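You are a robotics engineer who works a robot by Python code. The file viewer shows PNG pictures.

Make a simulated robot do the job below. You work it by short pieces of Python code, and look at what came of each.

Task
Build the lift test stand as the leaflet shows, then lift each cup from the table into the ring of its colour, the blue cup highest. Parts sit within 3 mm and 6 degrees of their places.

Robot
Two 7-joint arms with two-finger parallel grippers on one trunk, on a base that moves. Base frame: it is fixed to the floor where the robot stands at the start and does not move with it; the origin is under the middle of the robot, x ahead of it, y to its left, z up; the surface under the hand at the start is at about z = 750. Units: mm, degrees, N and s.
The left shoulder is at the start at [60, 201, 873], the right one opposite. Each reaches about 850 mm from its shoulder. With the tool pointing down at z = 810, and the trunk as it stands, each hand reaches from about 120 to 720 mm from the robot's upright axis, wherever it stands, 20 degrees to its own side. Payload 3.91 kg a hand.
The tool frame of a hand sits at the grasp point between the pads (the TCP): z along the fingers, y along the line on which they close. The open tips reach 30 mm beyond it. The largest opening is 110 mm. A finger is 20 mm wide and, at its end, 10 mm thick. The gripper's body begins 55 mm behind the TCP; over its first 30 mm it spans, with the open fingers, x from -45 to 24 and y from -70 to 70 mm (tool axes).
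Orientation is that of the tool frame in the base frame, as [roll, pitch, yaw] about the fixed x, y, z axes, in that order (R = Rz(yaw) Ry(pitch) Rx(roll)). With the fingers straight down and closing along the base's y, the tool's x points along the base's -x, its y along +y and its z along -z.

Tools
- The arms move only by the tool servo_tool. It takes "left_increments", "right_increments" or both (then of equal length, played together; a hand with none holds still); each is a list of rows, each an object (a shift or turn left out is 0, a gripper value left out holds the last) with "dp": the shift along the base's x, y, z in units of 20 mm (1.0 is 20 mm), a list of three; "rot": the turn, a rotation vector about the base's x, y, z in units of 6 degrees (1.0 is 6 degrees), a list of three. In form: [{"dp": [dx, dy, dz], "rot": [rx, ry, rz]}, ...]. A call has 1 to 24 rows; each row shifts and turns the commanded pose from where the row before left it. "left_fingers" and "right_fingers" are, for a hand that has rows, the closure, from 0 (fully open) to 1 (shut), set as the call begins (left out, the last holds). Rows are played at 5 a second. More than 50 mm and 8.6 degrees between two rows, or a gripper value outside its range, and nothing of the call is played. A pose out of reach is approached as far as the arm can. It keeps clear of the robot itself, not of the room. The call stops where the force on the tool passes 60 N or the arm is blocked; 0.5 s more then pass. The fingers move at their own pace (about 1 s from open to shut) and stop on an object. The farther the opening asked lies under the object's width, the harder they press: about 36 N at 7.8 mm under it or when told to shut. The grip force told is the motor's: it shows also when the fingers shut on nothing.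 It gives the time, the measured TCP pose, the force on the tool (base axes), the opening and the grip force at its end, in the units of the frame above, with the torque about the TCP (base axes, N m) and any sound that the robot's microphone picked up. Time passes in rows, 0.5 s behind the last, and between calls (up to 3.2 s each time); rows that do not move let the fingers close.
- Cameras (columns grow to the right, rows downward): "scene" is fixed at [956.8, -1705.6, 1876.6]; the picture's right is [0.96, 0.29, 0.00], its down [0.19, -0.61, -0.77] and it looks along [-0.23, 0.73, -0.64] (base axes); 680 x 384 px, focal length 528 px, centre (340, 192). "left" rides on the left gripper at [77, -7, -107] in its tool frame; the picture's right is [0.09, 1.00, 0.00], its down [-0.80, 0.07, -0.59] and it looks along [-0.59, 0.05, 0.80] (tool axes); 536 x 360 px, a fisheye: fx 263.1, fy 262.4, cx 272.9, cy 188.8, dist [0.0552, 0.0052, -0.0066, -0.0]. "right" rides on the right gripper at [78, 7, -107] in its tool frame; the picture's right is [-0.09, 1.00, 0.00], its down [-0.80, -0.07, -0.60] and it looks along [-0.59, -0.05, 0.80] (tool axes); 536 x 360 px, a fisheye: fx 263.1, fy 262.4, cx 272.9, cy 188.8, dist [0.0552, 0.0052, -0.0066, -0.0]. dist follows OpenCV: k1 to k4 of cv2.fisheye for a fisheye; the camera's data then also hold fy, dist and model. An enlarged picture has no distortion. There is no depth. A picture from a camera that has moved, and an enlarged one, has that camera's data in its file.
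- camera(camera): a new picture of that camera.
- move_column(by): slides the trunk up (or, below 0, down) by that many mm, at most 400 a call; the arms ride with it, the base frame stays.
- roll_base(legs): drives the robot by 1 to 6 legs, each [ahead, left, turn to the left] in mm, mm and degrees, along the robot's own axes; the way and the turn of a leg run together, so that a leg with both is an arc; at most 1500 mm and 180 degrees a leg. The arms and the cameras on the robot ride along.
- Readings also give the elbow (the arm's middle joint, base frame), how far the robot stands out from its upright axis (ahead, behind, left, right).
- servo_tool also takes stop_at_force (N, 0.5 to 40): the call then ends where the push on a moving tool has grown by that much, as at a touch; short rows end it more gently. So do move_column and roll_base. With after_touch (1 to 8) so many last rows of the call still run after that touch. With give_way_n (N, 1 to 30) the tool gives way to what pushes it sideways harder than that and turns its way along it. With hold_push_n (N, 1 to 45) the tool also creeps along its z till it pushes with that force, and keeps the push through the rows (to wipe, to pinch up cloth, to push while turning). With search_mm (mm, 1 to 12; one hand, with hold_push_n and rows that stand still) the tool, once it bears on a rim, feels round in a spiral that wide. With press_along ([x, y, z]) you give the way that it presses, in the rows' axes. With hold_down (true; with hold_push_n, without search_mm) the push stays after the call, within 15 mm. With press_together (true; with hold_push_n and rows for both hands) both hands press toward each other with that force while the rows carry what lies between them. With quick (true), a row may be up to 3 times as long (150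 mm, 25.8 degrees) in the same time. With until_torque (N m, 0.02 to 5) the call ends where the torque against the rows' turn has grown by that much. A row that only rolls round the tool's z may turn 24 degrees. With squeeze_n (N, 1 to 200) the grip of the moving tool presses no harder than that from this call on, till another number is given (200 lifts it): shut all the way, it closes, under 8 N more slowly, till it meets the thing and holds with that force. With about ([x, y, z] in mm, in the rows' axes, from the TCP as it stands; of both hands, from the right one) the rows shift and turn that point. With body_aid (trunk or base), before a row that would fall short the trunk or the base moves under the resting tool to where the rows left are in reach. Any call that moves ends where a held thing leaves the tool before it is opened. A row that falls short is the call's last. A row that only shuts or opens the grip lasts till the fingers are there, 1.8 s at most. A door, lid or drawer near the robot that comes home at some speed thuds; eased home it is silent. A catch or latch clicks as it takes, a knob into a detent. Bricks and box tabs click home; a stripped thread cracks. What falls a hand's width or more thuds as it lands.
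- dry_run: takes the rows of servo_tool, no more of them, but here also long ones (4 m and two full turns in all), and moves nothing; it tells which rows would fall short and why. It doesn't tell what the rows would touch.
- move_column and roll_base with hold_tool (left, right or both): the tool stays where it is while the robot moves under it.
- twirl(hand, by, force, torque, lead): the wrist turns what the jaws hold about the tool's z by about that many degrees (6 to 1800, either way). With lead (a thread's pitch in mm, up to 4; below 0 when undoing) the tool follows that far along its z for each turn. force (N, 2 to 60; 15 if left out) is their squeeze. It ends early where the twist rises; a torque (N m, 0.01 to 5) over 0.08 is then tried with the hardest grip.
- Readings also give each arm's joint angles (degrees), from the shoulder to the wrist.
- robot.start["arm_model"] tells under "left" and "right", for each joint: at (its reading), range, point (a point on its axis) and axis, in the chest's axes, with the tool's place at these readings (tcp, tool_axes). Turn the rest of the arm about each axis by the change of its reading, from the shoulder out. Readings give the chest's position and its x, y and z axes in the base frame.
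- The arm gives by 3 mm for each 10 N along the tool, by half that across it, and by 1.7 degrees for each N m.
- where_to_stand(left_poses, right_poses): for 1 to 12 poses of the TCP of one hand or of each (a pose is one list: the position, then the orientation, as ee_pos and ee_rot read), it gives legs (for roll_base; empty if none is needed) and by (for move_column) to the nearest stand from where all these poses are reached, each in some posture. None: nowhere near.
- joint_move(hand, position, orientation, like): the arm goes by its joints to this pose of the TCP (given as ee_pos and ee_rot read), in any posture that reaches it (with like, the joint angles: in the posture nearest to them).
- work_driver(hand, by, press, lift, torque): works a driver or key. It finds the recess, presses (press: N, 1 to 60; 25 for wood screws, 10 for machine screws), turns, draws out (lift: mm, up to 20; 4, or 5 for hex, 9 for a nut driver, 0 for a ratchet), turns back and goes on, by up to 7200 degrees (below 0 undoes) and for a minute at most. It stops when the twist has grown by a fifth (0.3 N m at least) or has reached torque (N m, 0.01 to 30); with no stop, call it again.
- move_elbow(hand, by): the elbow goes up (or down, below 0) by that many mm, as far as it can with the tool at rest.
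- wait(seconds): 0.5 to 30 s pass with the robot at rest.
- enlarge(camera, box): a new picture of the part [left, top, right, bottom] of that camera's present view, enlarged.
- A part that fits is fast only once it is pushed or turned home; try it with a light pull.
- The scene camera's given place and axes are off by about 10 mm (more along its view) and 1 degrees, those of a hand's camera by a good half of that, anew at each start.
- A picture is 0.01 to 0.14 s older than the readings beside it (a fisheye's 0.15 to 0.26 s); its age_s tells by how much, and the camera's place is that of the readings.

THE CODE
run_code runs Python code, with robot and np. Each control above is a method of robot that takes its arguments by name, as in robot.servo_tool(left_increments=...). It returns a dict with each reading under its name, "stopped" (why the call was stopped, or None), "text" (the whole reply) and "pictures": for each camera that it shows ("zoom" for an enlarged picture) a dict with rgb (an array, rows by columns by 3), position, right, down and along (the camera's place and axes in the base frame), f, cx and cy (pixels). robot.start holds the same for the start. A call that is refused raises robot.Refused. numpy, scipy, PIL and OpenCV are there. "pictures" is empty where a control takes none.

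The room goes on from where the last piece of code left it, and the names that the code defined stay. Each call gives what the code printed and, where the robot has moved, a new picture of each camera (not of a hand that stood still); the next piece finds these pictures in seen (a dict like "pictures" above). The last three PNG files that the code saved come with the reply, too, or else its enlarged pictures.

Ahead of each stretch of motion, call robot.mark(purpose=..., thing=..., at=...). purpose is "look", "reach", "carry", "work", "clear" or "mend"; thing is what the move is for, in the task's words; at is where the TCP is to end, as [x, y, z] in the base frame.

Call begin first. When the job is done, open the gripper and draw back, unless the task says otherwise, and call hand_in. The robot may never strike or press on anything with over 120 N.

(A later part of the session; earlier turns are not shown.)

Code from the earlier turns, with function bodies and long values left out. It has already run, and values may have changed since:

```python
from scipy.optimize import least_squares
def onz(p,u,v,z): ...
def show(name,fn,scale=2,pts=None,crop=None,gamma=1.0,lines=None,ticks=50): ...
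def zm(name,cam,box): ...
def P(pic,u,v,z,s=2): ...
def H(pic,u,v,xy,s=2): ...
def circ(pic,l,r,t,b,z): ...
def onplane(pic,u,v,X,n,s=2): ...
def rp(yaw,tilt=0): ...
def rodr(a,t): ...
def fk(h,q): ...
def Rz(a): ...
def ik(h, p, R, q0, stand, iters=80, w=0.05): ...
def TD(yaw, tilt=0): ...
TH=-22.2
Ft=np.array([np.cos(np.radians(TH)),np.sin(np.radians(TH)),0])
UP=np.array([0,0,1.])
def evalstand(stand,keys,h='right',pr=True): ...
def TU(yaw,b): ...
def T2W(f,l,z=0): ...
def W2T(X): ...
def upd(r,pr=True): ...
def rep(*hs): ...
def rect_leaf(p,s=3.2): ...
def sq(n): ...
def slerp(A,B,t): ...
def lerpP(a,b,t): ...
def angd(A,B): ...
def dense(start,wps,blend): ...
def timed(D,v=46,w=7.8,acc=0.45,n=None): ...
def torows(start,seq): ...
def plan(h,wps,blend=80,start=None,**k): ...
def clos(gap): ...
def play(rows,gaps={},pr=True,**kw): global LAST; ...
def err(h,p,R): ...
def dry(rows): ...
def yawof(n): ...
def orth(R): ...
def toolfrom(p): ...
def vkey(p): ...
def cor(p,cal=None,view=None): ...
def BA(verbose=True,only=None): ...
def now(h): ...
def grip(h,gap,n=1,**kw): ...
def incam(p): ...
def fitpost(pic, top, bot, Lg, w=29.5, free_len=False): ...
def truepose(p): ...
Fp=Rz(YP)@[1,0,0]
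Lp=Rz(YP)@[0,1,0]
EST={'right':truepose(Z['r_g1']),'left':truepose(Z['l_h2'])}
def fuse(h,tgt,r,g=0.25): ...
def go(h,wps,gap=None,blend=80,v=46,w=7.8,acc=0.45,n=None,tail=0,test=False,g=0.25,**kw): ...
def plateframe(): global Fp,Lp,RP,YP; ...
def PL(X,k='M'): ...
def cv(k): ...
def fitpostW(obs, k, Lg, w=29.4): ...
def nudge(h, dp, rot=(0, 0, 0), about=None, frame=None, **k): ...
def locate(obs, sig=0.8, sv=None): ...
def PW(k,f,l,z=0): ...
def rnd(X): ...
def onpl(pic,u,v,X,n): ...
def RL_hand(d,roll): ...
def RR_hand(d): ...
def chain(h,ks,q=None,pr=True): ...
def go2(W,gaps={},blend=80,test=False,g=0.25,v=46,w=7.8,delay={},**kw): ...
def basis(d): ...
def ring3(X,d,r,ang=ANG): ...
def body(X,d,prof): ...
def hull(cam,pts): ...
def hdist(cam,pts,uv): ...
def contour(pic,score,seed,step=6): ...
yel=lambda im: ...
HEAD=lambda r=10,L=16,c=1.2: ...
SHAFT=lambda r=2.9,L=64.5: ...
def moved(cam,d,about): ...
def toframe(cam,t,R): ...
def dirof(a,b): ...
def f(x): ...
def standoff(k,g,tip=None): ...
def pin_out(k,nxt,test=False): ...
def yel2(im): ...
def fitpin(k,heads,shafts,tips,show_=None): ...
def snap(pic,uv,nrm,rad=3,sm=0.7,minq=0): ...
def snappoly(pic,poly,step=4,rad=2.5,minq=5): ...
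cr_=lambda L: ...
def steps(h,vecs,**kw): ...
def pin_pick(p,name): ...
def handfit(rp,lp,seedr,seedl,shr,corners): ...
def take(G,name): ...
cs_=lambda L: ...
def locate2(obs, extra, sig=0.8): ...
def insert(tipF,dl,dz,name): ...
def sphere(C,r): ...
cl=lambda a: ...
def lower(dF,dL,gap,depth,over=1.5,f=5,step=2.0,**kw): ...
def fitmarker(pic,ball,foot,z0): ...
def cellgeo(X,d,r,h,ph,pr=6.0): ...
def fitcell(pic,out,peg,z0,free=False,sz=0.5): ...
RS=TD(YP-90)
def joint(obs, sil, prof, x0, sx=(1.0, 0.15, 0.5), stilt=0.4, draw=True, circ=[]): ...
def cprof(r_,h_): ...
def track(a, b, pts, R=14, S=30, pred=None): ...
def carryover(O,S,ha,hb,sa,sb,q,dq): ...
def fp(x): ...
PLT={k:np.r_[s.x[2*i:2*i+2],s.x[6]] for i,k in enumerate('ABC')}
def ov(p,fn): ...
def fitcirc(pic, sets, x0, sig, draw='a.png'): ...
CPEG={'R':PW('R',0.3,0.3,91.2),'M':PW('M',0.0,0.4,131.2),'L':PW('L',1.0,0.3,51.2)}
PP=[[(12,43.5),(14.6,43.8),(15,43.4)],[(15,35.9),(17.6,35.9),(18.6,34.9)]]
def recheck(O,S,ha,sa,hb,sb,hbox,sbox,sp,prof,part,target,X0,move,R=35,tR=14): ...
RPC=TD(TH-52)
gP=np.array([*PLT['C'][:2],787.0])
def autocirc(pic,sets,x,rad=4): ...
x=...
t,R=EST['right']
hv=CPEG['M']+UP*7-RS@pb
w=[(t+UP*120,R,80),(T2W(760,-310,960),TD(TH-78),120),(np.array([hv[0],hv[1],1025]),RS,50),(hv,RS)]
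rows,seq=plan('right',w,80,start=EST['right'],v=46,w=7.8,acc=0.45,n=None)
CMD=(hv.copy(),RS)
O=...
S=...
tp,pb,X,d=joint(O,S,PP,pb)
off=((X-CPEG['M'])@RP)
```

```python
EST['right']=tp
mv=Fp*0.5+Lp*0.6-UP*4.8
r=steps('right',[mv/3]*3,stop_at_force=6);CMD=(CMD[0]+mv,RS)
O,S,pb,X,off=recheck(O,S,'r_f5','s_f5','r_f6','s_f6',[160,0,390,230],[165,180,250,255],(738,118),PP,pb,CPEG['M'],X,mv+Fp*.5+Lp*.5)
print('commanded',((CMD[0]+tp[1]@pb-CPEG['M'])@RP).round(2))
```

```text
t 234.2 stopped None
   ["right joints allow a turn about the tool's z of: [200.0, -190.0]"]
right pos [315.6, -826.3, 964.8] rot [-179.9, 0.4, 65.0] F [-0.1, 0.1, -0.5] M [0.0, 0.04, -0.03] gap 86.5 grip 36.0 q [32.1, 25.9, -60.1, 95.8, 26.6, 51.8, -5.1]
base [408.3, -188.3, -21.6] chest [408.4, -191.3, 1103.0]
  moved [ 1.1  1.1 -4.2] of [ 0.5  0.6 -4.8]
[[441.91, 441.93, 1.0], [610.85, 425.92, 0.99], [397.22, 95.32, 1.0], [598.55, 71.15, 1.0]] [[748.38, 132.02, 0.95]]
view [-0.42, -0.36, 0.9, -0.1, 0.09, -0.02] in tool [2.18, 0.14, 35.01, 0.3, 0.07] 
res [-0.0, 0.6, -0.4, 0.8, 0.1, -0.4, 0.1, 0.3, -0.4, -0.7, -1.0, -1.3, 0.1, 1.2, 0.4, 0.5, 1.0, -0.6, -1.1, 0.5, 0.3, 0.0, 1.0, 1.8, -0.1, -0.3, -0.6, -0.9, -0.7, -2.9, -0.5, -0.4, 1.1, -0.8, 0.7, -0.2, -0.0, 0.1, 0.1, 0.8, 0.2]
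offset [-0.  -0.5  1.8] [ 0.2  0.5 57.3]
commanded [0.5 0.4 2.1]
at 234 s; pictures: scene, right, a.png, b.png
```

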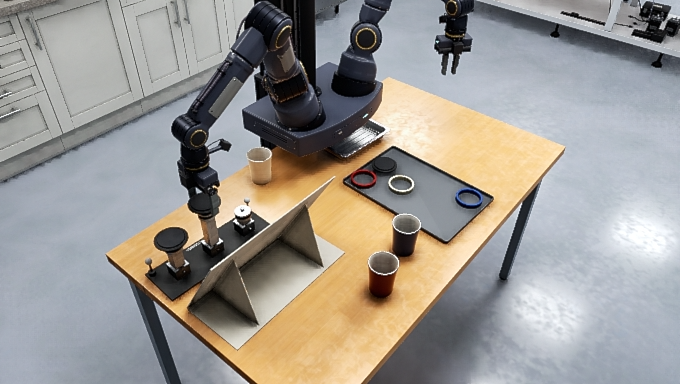

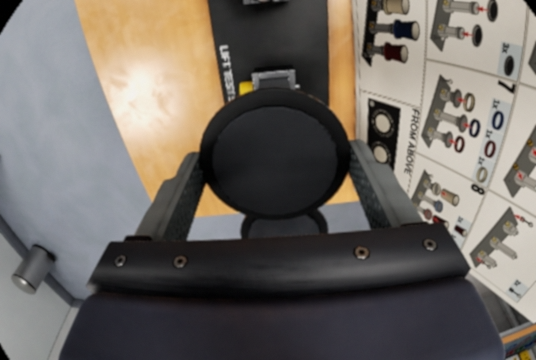

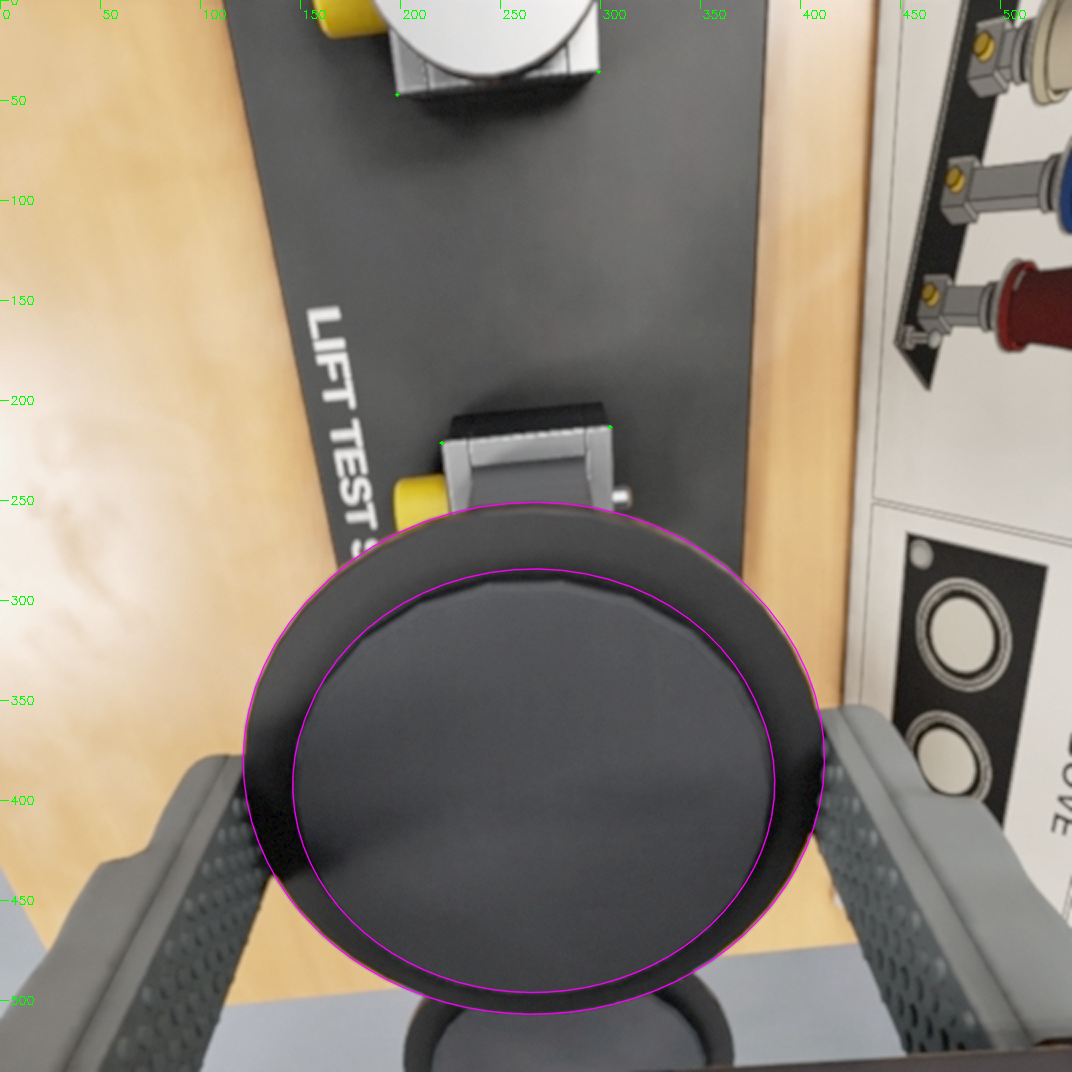

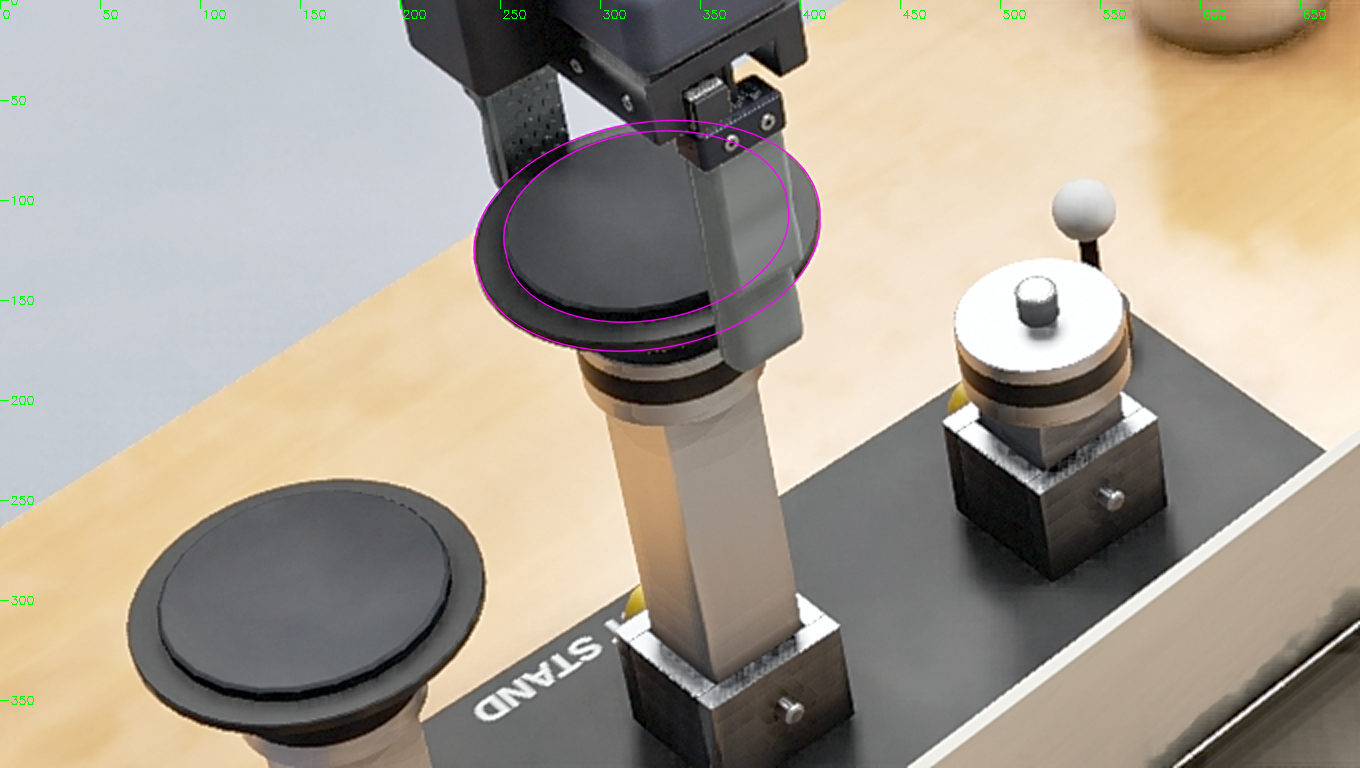

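```python
t0=EST['right'][0].copy()
r=steps('right',[-UP*1.95]*7,stop_at_force=5)
mv=-UP*11.8
O,S,pb,X,off=recheck(O,S,'r_f6','s_f6','r_f7','s_f7',[160,0,390,230],[165,180,250,255],(748,132),PP,pb,CPEG['M'],X,mv,tR=11)
```

```text
t 235.8 stopped None
   ["right joints allow a turn about the tool's z of: [200.0, -190.0]"]
right pos [317.0, -827.5, 953.5] rot [-179.9, 0.4, 65.0] F [0.0, 0.9, 0.5] M [0.02, 0.07, 0.01] gap 86.5 grip 36.0 q [33.7, 27.3, -58.7, 96.0, 28.0, 50.5, -6.0]
base [408.3, -188.3, -21.6] chest [408.4, -191.1, 1103.0]
  moved [  1.1  -0.5 -11.1] of [  0.    0.  -13.6]
[[437.19, 454.26, 0.99], [612.48, 437.79, 0.99], [389.79, 94.69, 1.0], [599.5, 69.49, 1.0]] [[753.99, 169.6, 0.94]]
view [-0.33, -0.08, -0.15, 0.16, -0.1, -0.04] in tool [2.07, 0.14, 35.11, 0.26, 0.08] 
res [0.1, 0.5, -0.1, 0.5, -0.2, -1.3, 0.5, -0.8, 0.1, -0.6, -0.8, -1.1, 0.5, 1.6, 0.5, 0.5, 1.0, -0.5, -0.9, 1.6, 0.4, 0.8, 1.3, 1.8, -0.4, -0.7, -0.3, 0.1, -0.8, -2.5, -0.4, -0.1, -0.2, 1.3, -0.8, -0.4, -0.5, -0.1, 0.5, 0.7, 0.3]
offset [  0.3  -0.8 -10.7] [ 0.2  0.3 57.3]
at 236 s; pictures: scene, right, a.png, b.png
```

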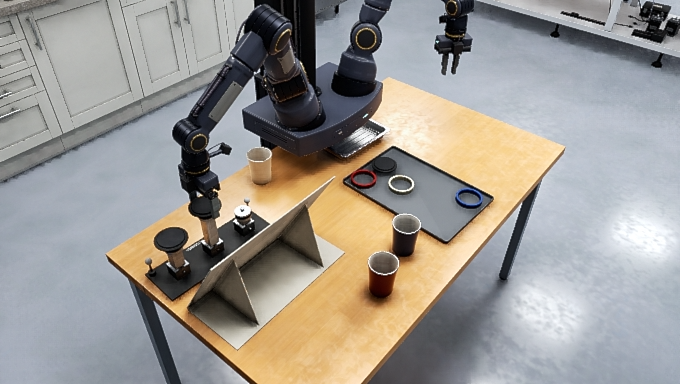

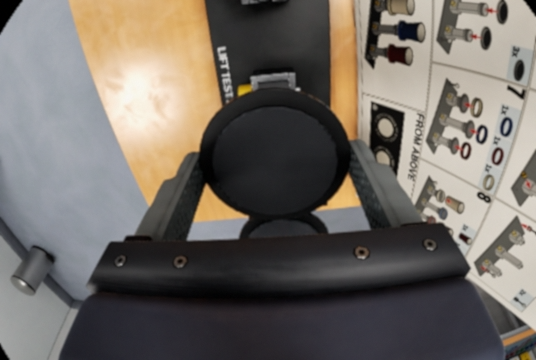

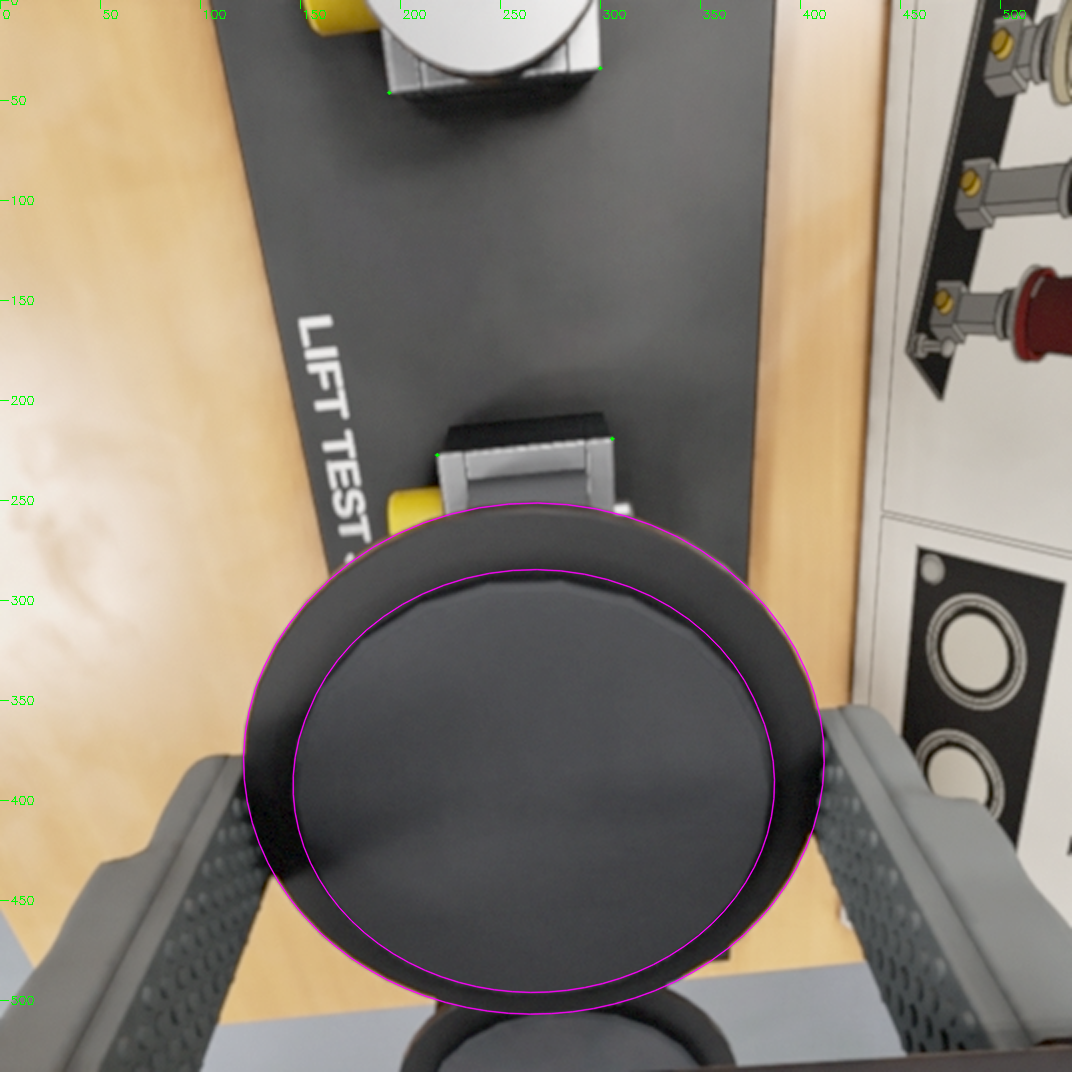

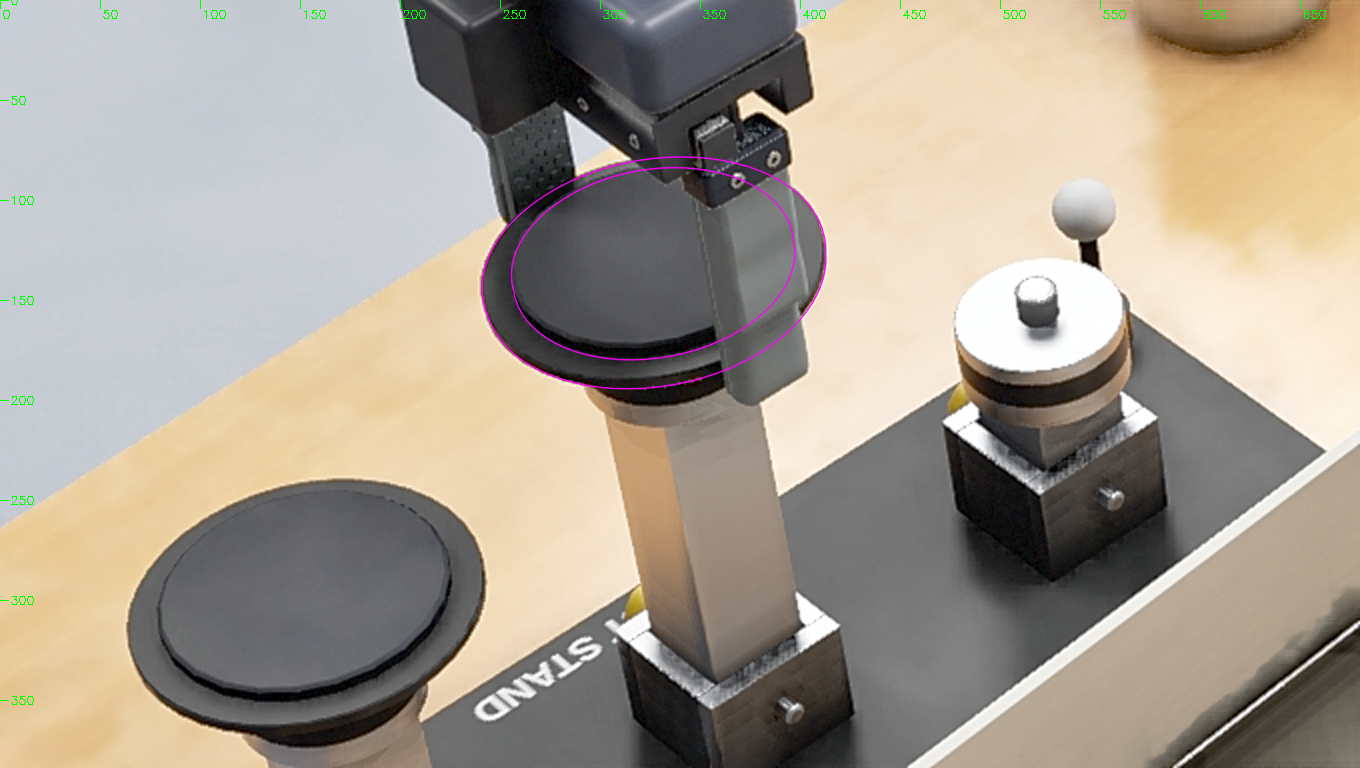

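```python
show('r_rB','a.png',2,gamma=0.7);show('r_rC2','b.png',2,gamma=0.7)
RF={'red':{'s_pA':([(153,422),(345,296),(577,445),(380,564),(230,522),(510,528)],[(186,428),(350,316),(547,440),(380,544)],[(385,619)]),
        'r_rR':([(160,256),(3,395),(700,951),(865,805),(560,395),(300,810)],[(220,324),(83,440),(690,913),(817,805)],[(940,765),(600,340)])},
    'cream':{'s_pA':([(779,517),(975,388),(1208,538),(1015,662),(850,616),(1140,626)],[(812,517),(980,408),(1176,538),(1010,641)],[(1015,719)]),
        'r_rC':([(65,60),(680,846),(1030,390),(300,650)],[(148,110),(670,792),(963,400)],[])},
    'blue':{'s_pB':([(734,410),(895,299),(1128,452),(970,556),(800,504),(1075,531)],[(763,410),(895,318),(1099,450),(965,538)],[(965,604)])}}
def fr(x):
    o=[]
    for i,k in enumerate(RF):
        for p,(a,b,c_) in RF[k].items():
            c=cv(p);C=np.r_[x[2*i:2*i+2],x[6]]
            o+=[hdist(c,ring3(C,UP,x[7]),np.array(a)/2),hdist(c,ring3(C,UP,x[8]),np.array(b)/2)]
            if c_: o+=[hdist(c,ring3(np.r_[C[:2],x[9]],UP,x[7]),np.array(c_)/2)]
    return np.concatenate(o)
s=least_squares(fr,[642,-377,768,-366,991,-364,768,42.8,36.4,753.3],loss='soft_l1');print(s.x.round(2));print(s.fun.round(1))
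RING={k:np.r_[s.x[2*i:2*i+2],s.x[6]] for i,k in enumerate(RF)};print({k:W2T(v).round(1) for k,v in RING.items()})
c=cv('s_pA')
print('rim inner top edge',[W2T(onz(c,u/2,v/2,763.8)).round(1) for u,v in((40,462),(200,346),(450,177),(650,42))])
print('rim side',[W2T(onz(c,u/2,v/2,763.8)).round(1) for u,v in((45,485),(200,585),(480,746))])
c=cv('r_rR');print('rim outer',[W2T(onz(c,u/2,v/2,763)).round(1) for u,v in((0,510),(200,745),(350,930),(500,997),(1000,1050))])
c=cv('r_pA');print('rim',[W2T(onz(c,u/2,v/2,763)).round(1) for u,v in((5,245),(200,680),(360,1060))])
c=cv('r_cA');print('rim',[W2T(onz(c,u/2,v/2,763)).round(1) for u,v in((5,460),(270,1065),(5,385),(305,1065),(20,90),(1060,378),(20,140),(1060,424))])
```

```text
[ 643.1 -379.2  768.6 -368.7  992.6 -365.5  769.5   42.1   36.1  755. ]
[ 3.3  2.4 -1.  -0.5 -2.  -3.4  1.9  1.6 -1.  -0.7 -0.9 -0.5 -0.5 -0.4  0.2  3.8  5.   1.7 -1.  -1.9  1.3  2.  -0.3  0.8  2.1  1.1 -0.4 -0.4 -3.9 -0.5  1.5
  0.5 -0.8  0.1 -0.7  0.3 -0.2 -0.5 -0.5  0.5 -1.5  0.9  1.3  0.9  0.5  0.4 -0.1  0.2  0.6  0.5  0.9 -0.3]
{'red': array([ 738.7, -108.1,  769.5]), 'cream': array([850.9, -51. , 769.5]), 'blue': array([1057.2,   36.6,  769.5])}
rim inner top edge [array([ 690.5, -153.5,  763.8]), array([ 691.7, -103.2,  763.8]), array([696.2, -24.5, 763.8]), array([700. ,  41.3, 763.8])]
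rim side [array([ 695.9, -158.5,  763.8]), array([ 738.7, -162.7,  763.8]), array([ 809.9, -165.5,  763.8])]
rim outer [array([685.1, -95. , 763. ]), array([ 684. , -124.9,  763. ]), array([ 681.7, -155.4,  763. ]), array([ 696.5, -167.2,  763. ]), array([ 774.3, -171.8,  763. ])]
rim [array([693.3,  31.5, 763. ]), array([690.2, -31.8, 763. ]), array([ 684.1, -122.8,  763. ])]
rim [array([696.3,  86.6, 763. ]), array([692.6,  22.5, 763. ]), array([699.6,  92.9, 763. ]), array([696.9,  23.3, 763. ]), array([712. , 114.3, 763. ]), array([794.6, 110.3, 763. ]), array([710.3, 111.1, 763. ]), array([794.5, 106.8, 763. ])]
at 236 s; pictures: a.png, b.png
```

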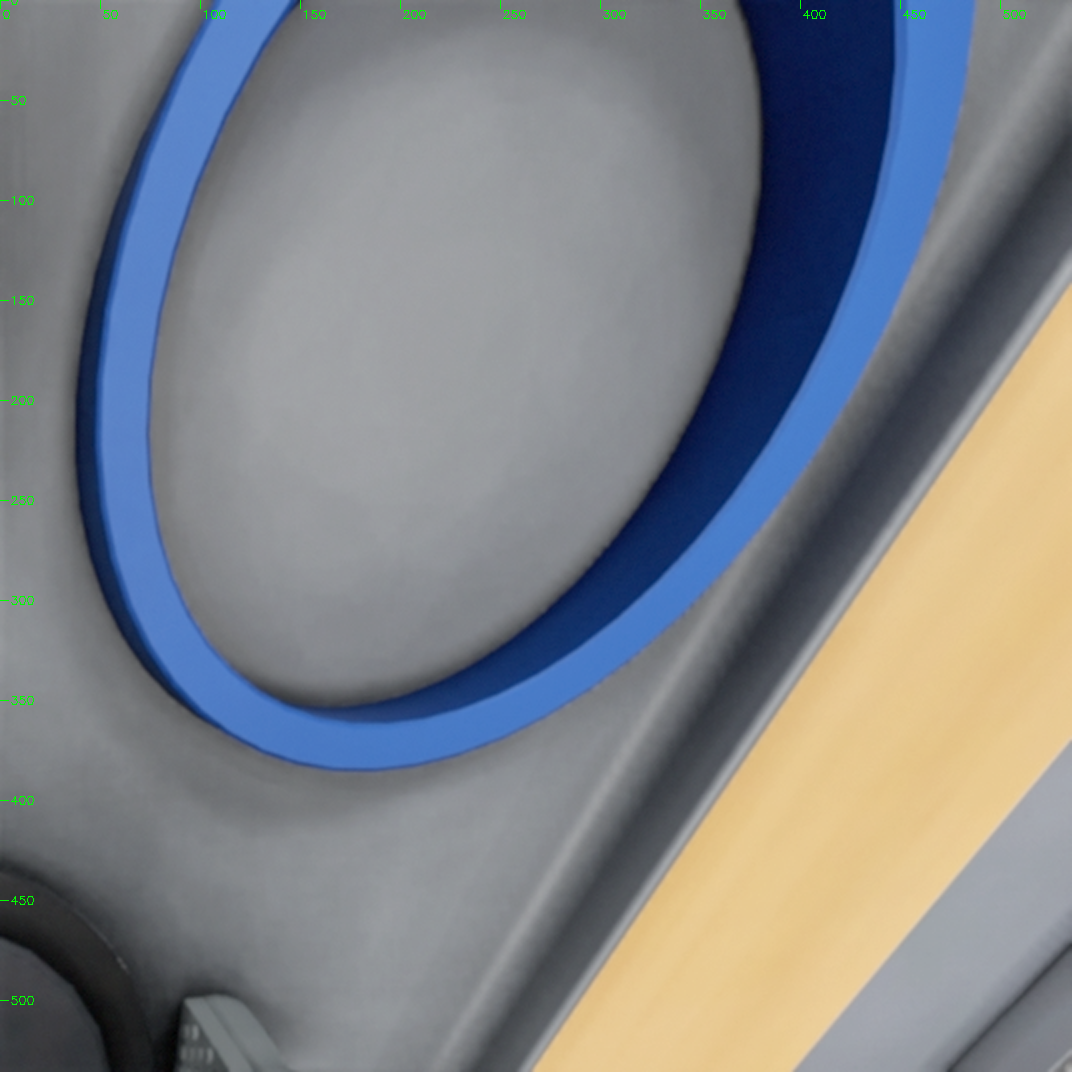

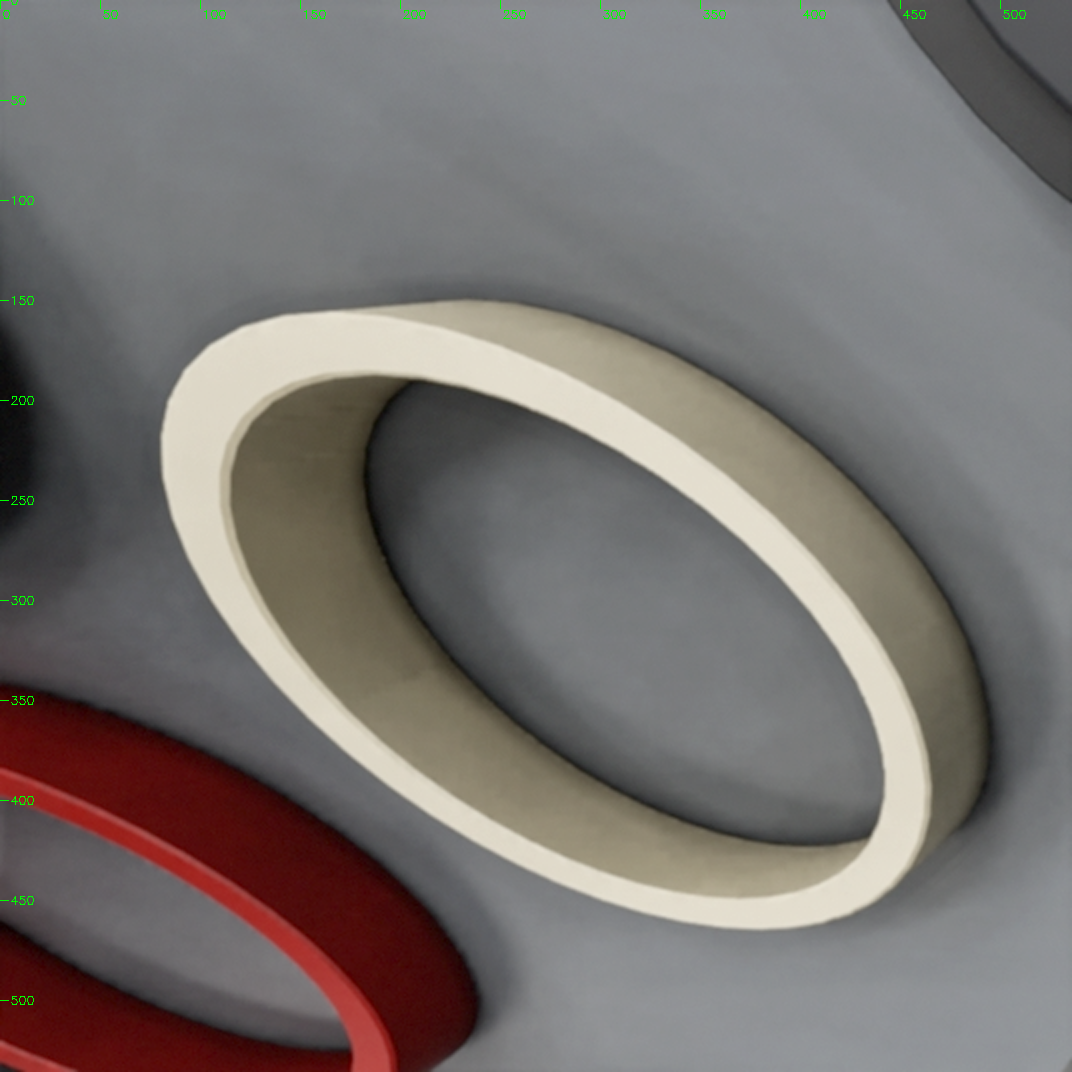

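```python
RF['cream']['r_rC2']=([(330,311),(161,450),(760,930),(931,795),(400,760)],[(350,374),(231,490),(740,898),(885,785)],[(470,299),(991,755)])
RF['blue']['r_rB']=([(360,771),(97,430),(700,595),(940,190)],[(380,722),(149,430),(895,30)],[(77,425)])
s=least_squares(lambda x:np.r_[fr(x),(x[9]-753.4)/0.15],[642,-377,768,-366,991,-364,768,42.8,36.4,753.3],loss='soft_l1');print(s.x.round(2));print(s.fun.round(1))
RING={k:np.r_[s.x[2*i:2*i+2],s.x[6]] for i,k in enumerate(RF)};print({k:W2T(v).round(1) for k,v in RING.items()})
EST['right']=(EST['right'][0]+Fp*0.2+Lp*0.3-UP*0.5,EST['right'][1])
t,R=EST['right'];RPA=TD(TH-35)
gP=np.array([*PLT['A'][:2],788.0])+RPA[:,1]*1.0
print(W2T(gP))
w=[(t+UP*55,R,35),(T2W(760,-290,965),TD(TH-62),140),(gP+UP*125+Ft*25,RPA,70),(gP+UP*40,RPA,30),(gP,RPA)]
rows,seq=plan('right',w,80,start=EST['right'],v=46,w=7.8,acc=0.45,n=None)
print(len(rows),[W2T(s_[0]).round().tolist() for s_ in seq])
chain('right',[(str(i),q[0],q[1]) for i,q in enumerate(seq[::3]+seq[-1:])])
go('right',w,test=True)
```

```text
[ 642.5 -379.1  769.  -368.3  994.  -365.2  769.    42.3   36.3  753.7]
[  1.4   2.6  -0.   -1.4  -3.5  -3.5  -0.2   1.7  -0.1  -1.6  -3.3  -1.   -0.8  -0.4   0.1   3.5   5.    0.8  -1.7  -2.1   0.8   0.   -2.5   1.4   2.2  -0.4
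  -1.1  -0.5  -5.2  -0.    1.6  -1.2  -1.6  -2.3  -0.3   2.5  -2.5   1.9  -0.7   2.4  -4.2   6.5  -0.9  -1.3   3.1 -15.8   6.   -2.1  -2.2   2.9   5.7   3.8
   3.4   1.9  -2.6  -0.7   1.   -2.7   2.7   1.3  -3.1  -0.3  -3.1   0.8  -0.2   1.1   2.1   0.2   0.4   1.3  -1.9   1.8]
{'red': array([ 738.1, -108.3,  769. ]), 'cream': array([851.1, -50.4, 769. ]), 'blue': array([1058.3,   37.5,  769. ])}
[747.8  -1.7 788. ]
21 [[606.0, -646.0, 961.0], [607.0, -643.0, 990.0], [622.0, -607.0, 1002.0], [640.0, -567.0, 997.0], [657.0, -526.0, 993.0], [675.0, -486.0, 988.0], [693.0, -445.0, 983.0], [710.0, -405.0, 978.0], [726.0, -363.0, 973.0], [739.0, -321.0, 967.0], [750.0, -279.0, 961.0], [758.0, -235.0, 954.0], [763.0, -192.0, 947.0], [766.0, -148.0, 939.0], [768.0, -104.0, 932.0], [770.0, -61.0, 923.0], [769.0, -20.0, 906.0], [760.0, -2.0, 869.0], [750.0, -2.0, 827.0], [748.0, -2.0, 798.0], [748.0, -2.0, 788.0]]
   right 0      err   0.0 margin  57 [ 35.  25. -55.  95.  24.  52.  -3.] elbow [ 630. -402. 1360.] wrist [ 606. -646. 1166.]
   right 1      err   0.0 margin  44 [ 13.  10. -60. 108.   3.  48.  14.] elbow [ 568. -345. 1410.] wrist [ 640. -567. 1202.]
   right 2      err   0.0 margin  27 [ -8.   1. -54. 125. -20.  42.  44.] elbow [ 514. -335. 1419.] wrist [ 693. -445. 1188.]
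   right 3      err   0.0 margin  19 [-21.   7. -41. 133. -24.  37.  64.] elbow [ 552. -319. 1422.] wrist [ 739. -321. 1172.]
   right 4      err   0.0 margin  19 [-36.  23. -31. 133. -17.  31.  75.] elbow [ 616. -252. 1421.] wrist [ 763. -192. 1152.]
   right 5      err   0.0 margin  28 [-49.  40. -22. 124.  -6.  29.  78.] elbow [ 650. -152. 1402.] wrist [ 770.  -61. 1128.]
   right 6      err   0.0 margin  33 [-52.  61. -17. 119.   2.  15.  75.] elbow [ 690.  -52. 1334.] wrist [ 750.   -2. 1032.]
   right 7      err   0.0 margin  35 [-51.  69. -17. 117.   7.   9.  71.] elbow [ 707.  -31. 1301.] wrist [748.  -2. 993.]
21 rows: every row is in reach
at 236 s; pictures: scene
```

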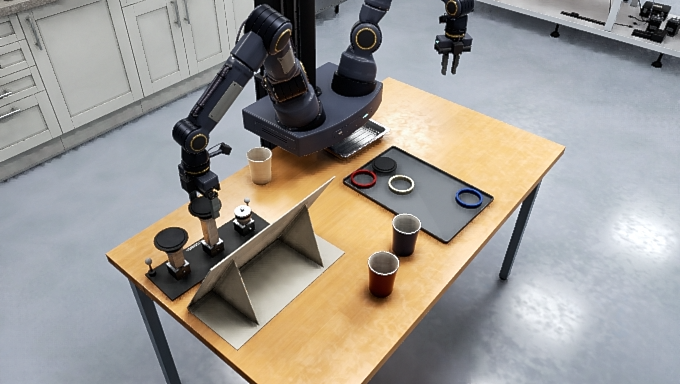

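```python
robot.mark(purpose='clear',thing='platter',at=(t+UP*55).round(1).tolist())
grip('right',102)
robot.mark(purpose='reach',thing='third platter',at=gP.round(1).tolist())
r=go('right',w,g=0,acc=0.35)
zm('r_g3','right',[120,30,420,270]);show('r_g3','a.png',2,gamma=0.5)
zm('s_g0','scene',[145,185,265,275]);show('s_g0','b.png',2,gamma=0.6)
```

```text
t 236.7 stopped None
   ["right joints allow a turn about the tool's z of: [200.0, -190.0]"]
right pos [317.8, -828.5, 950.5] rot [-179.8, 0.4, 65.0] F [0.1, 0.7, -0.2] M [0.01, -0.02, 0.04] gap 101.5 grip 0.1 q [33.8, 27.5, -58.5, 96.0, 28.1, 50.4, -6.1]
base [408.3, -188.3, -21.6] chest [408.4, -191.1, 1103.0]
t 242.1 stopped None
   ["right joints allow a turn about the tool's z of: [160.0, -320.0]"]
right pos [692.9, -284.4, 787.4] rot [180.0, 0.2, 122.8] F [-1.1, -0.2, -0.7] M [0.02, 0.02, 0.01] gap 101.5 grip 0.0 q [-55.3, 70.2, -20.9, 116.9, 30.9, 10.4, 49.8]
base [408.3, -188.3, -21.6] chest [410.1, -189.8, 1100.4]
  err [ 1.1 -0.3 -0.6] [-0.17, -0.11, -0.0]
at 242 s; pictures: scene, right, a.png, b.png
```

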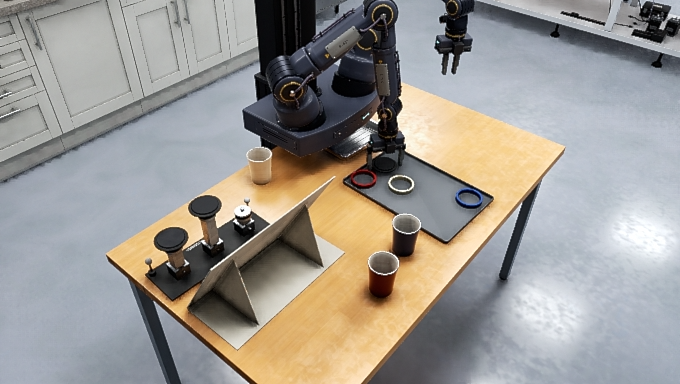

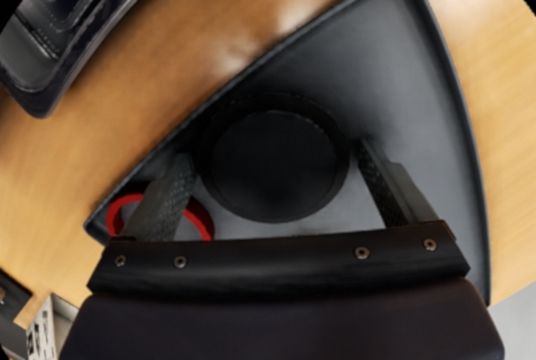

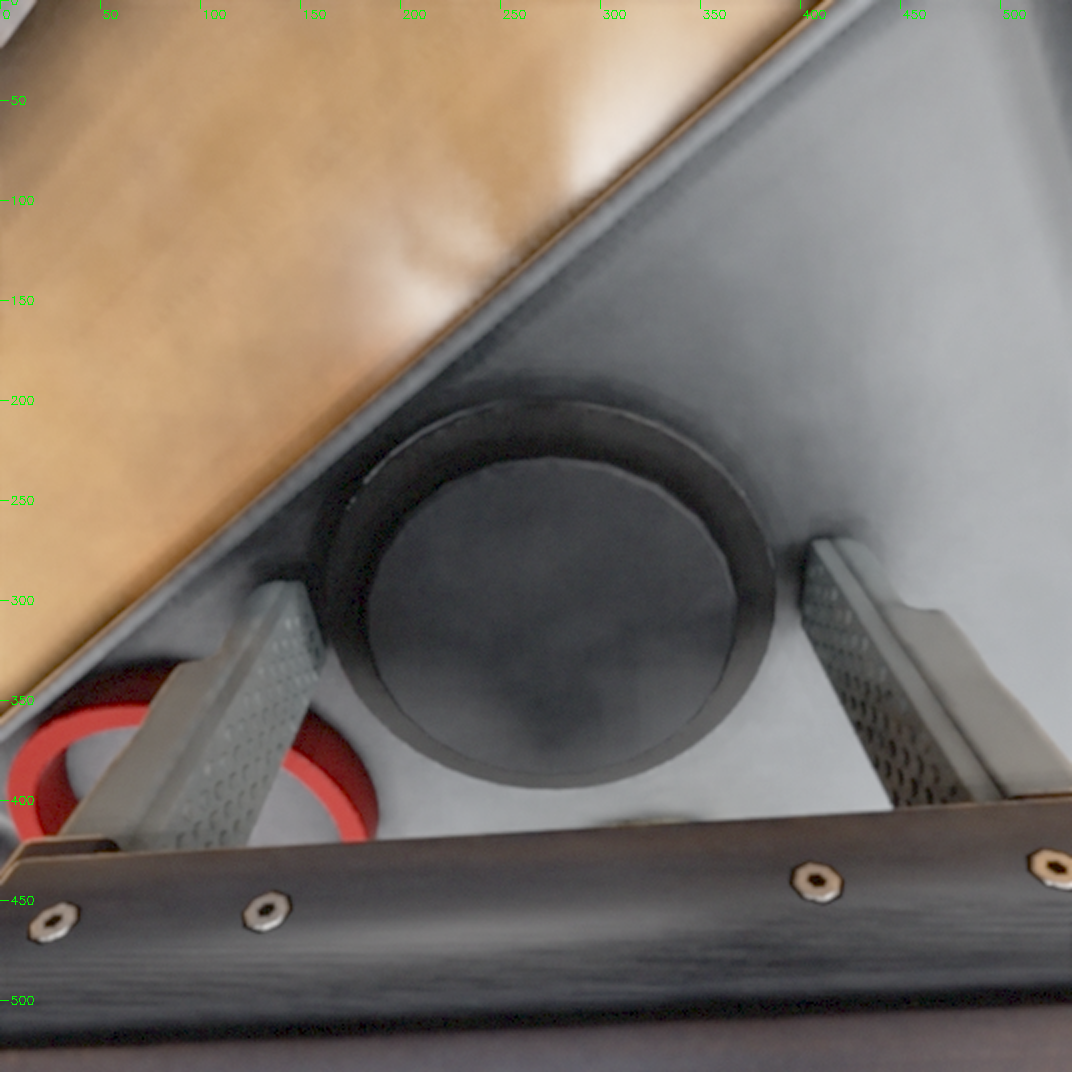

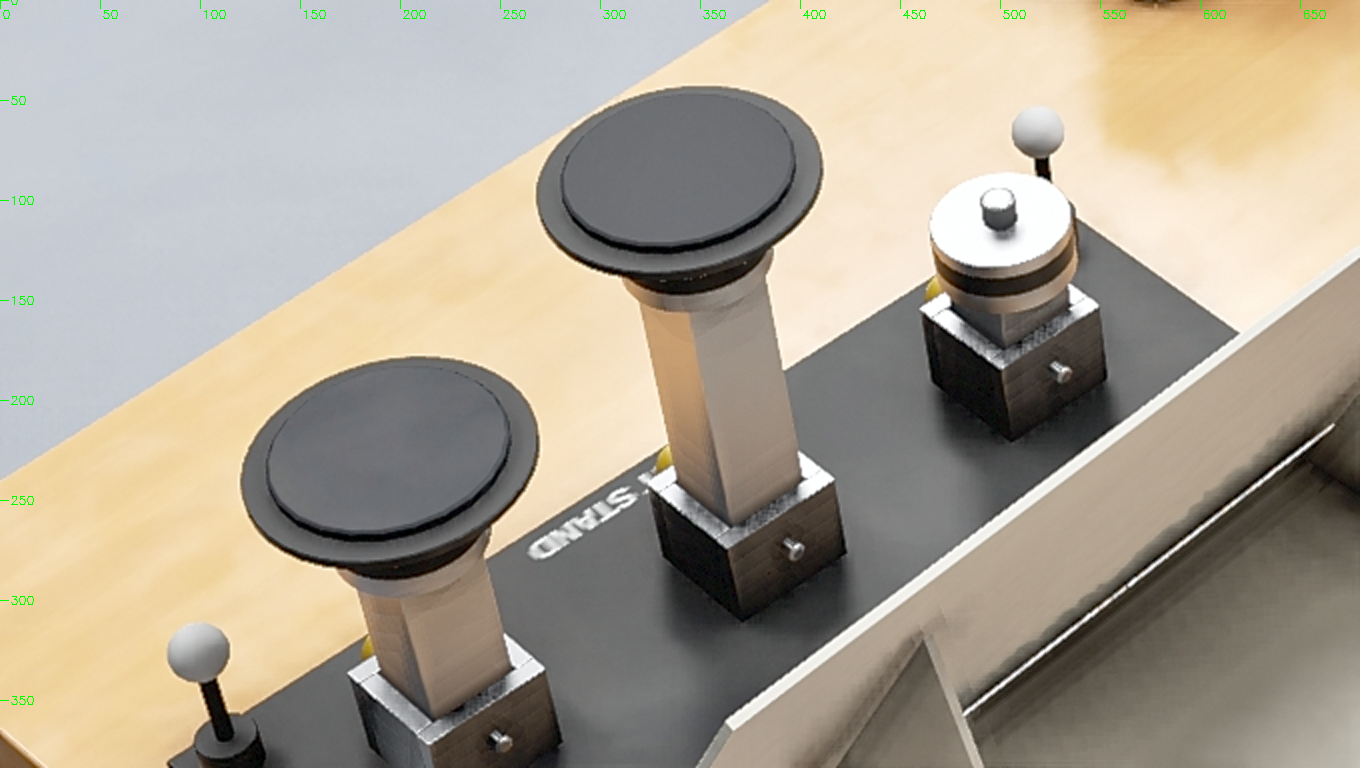

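```python
zm('r_rR2','right',[70,160,230,260])
grip('right',0)
zm('r_g4','right',[180,70,370,240]);show('r_g4','a.png',2,gamma=0.4);show('r_rR2','b.png',2,gamma=0.5)
```

```text
t 243.2 stopped None
   ["right joints allow a turn about the tool's z of: [160.0, -320.0]"]
right pos [693.1, -284.0, 787.2] rot [-179.6, 0.3, 122.8] F [-0.6, -0.3, 2.8] M [0.04, -0.05, 0.02] gap 86.1 grip 35.8 q [-55.5, 70.3, -21.1, 116.7, 30.9, 10.8, 49.9]
base [408.2, -188.3, -21.6] chest [410.0, -189.8, 1100.4]
at 243 s; pictures: scene, right, a.png, b.png
```

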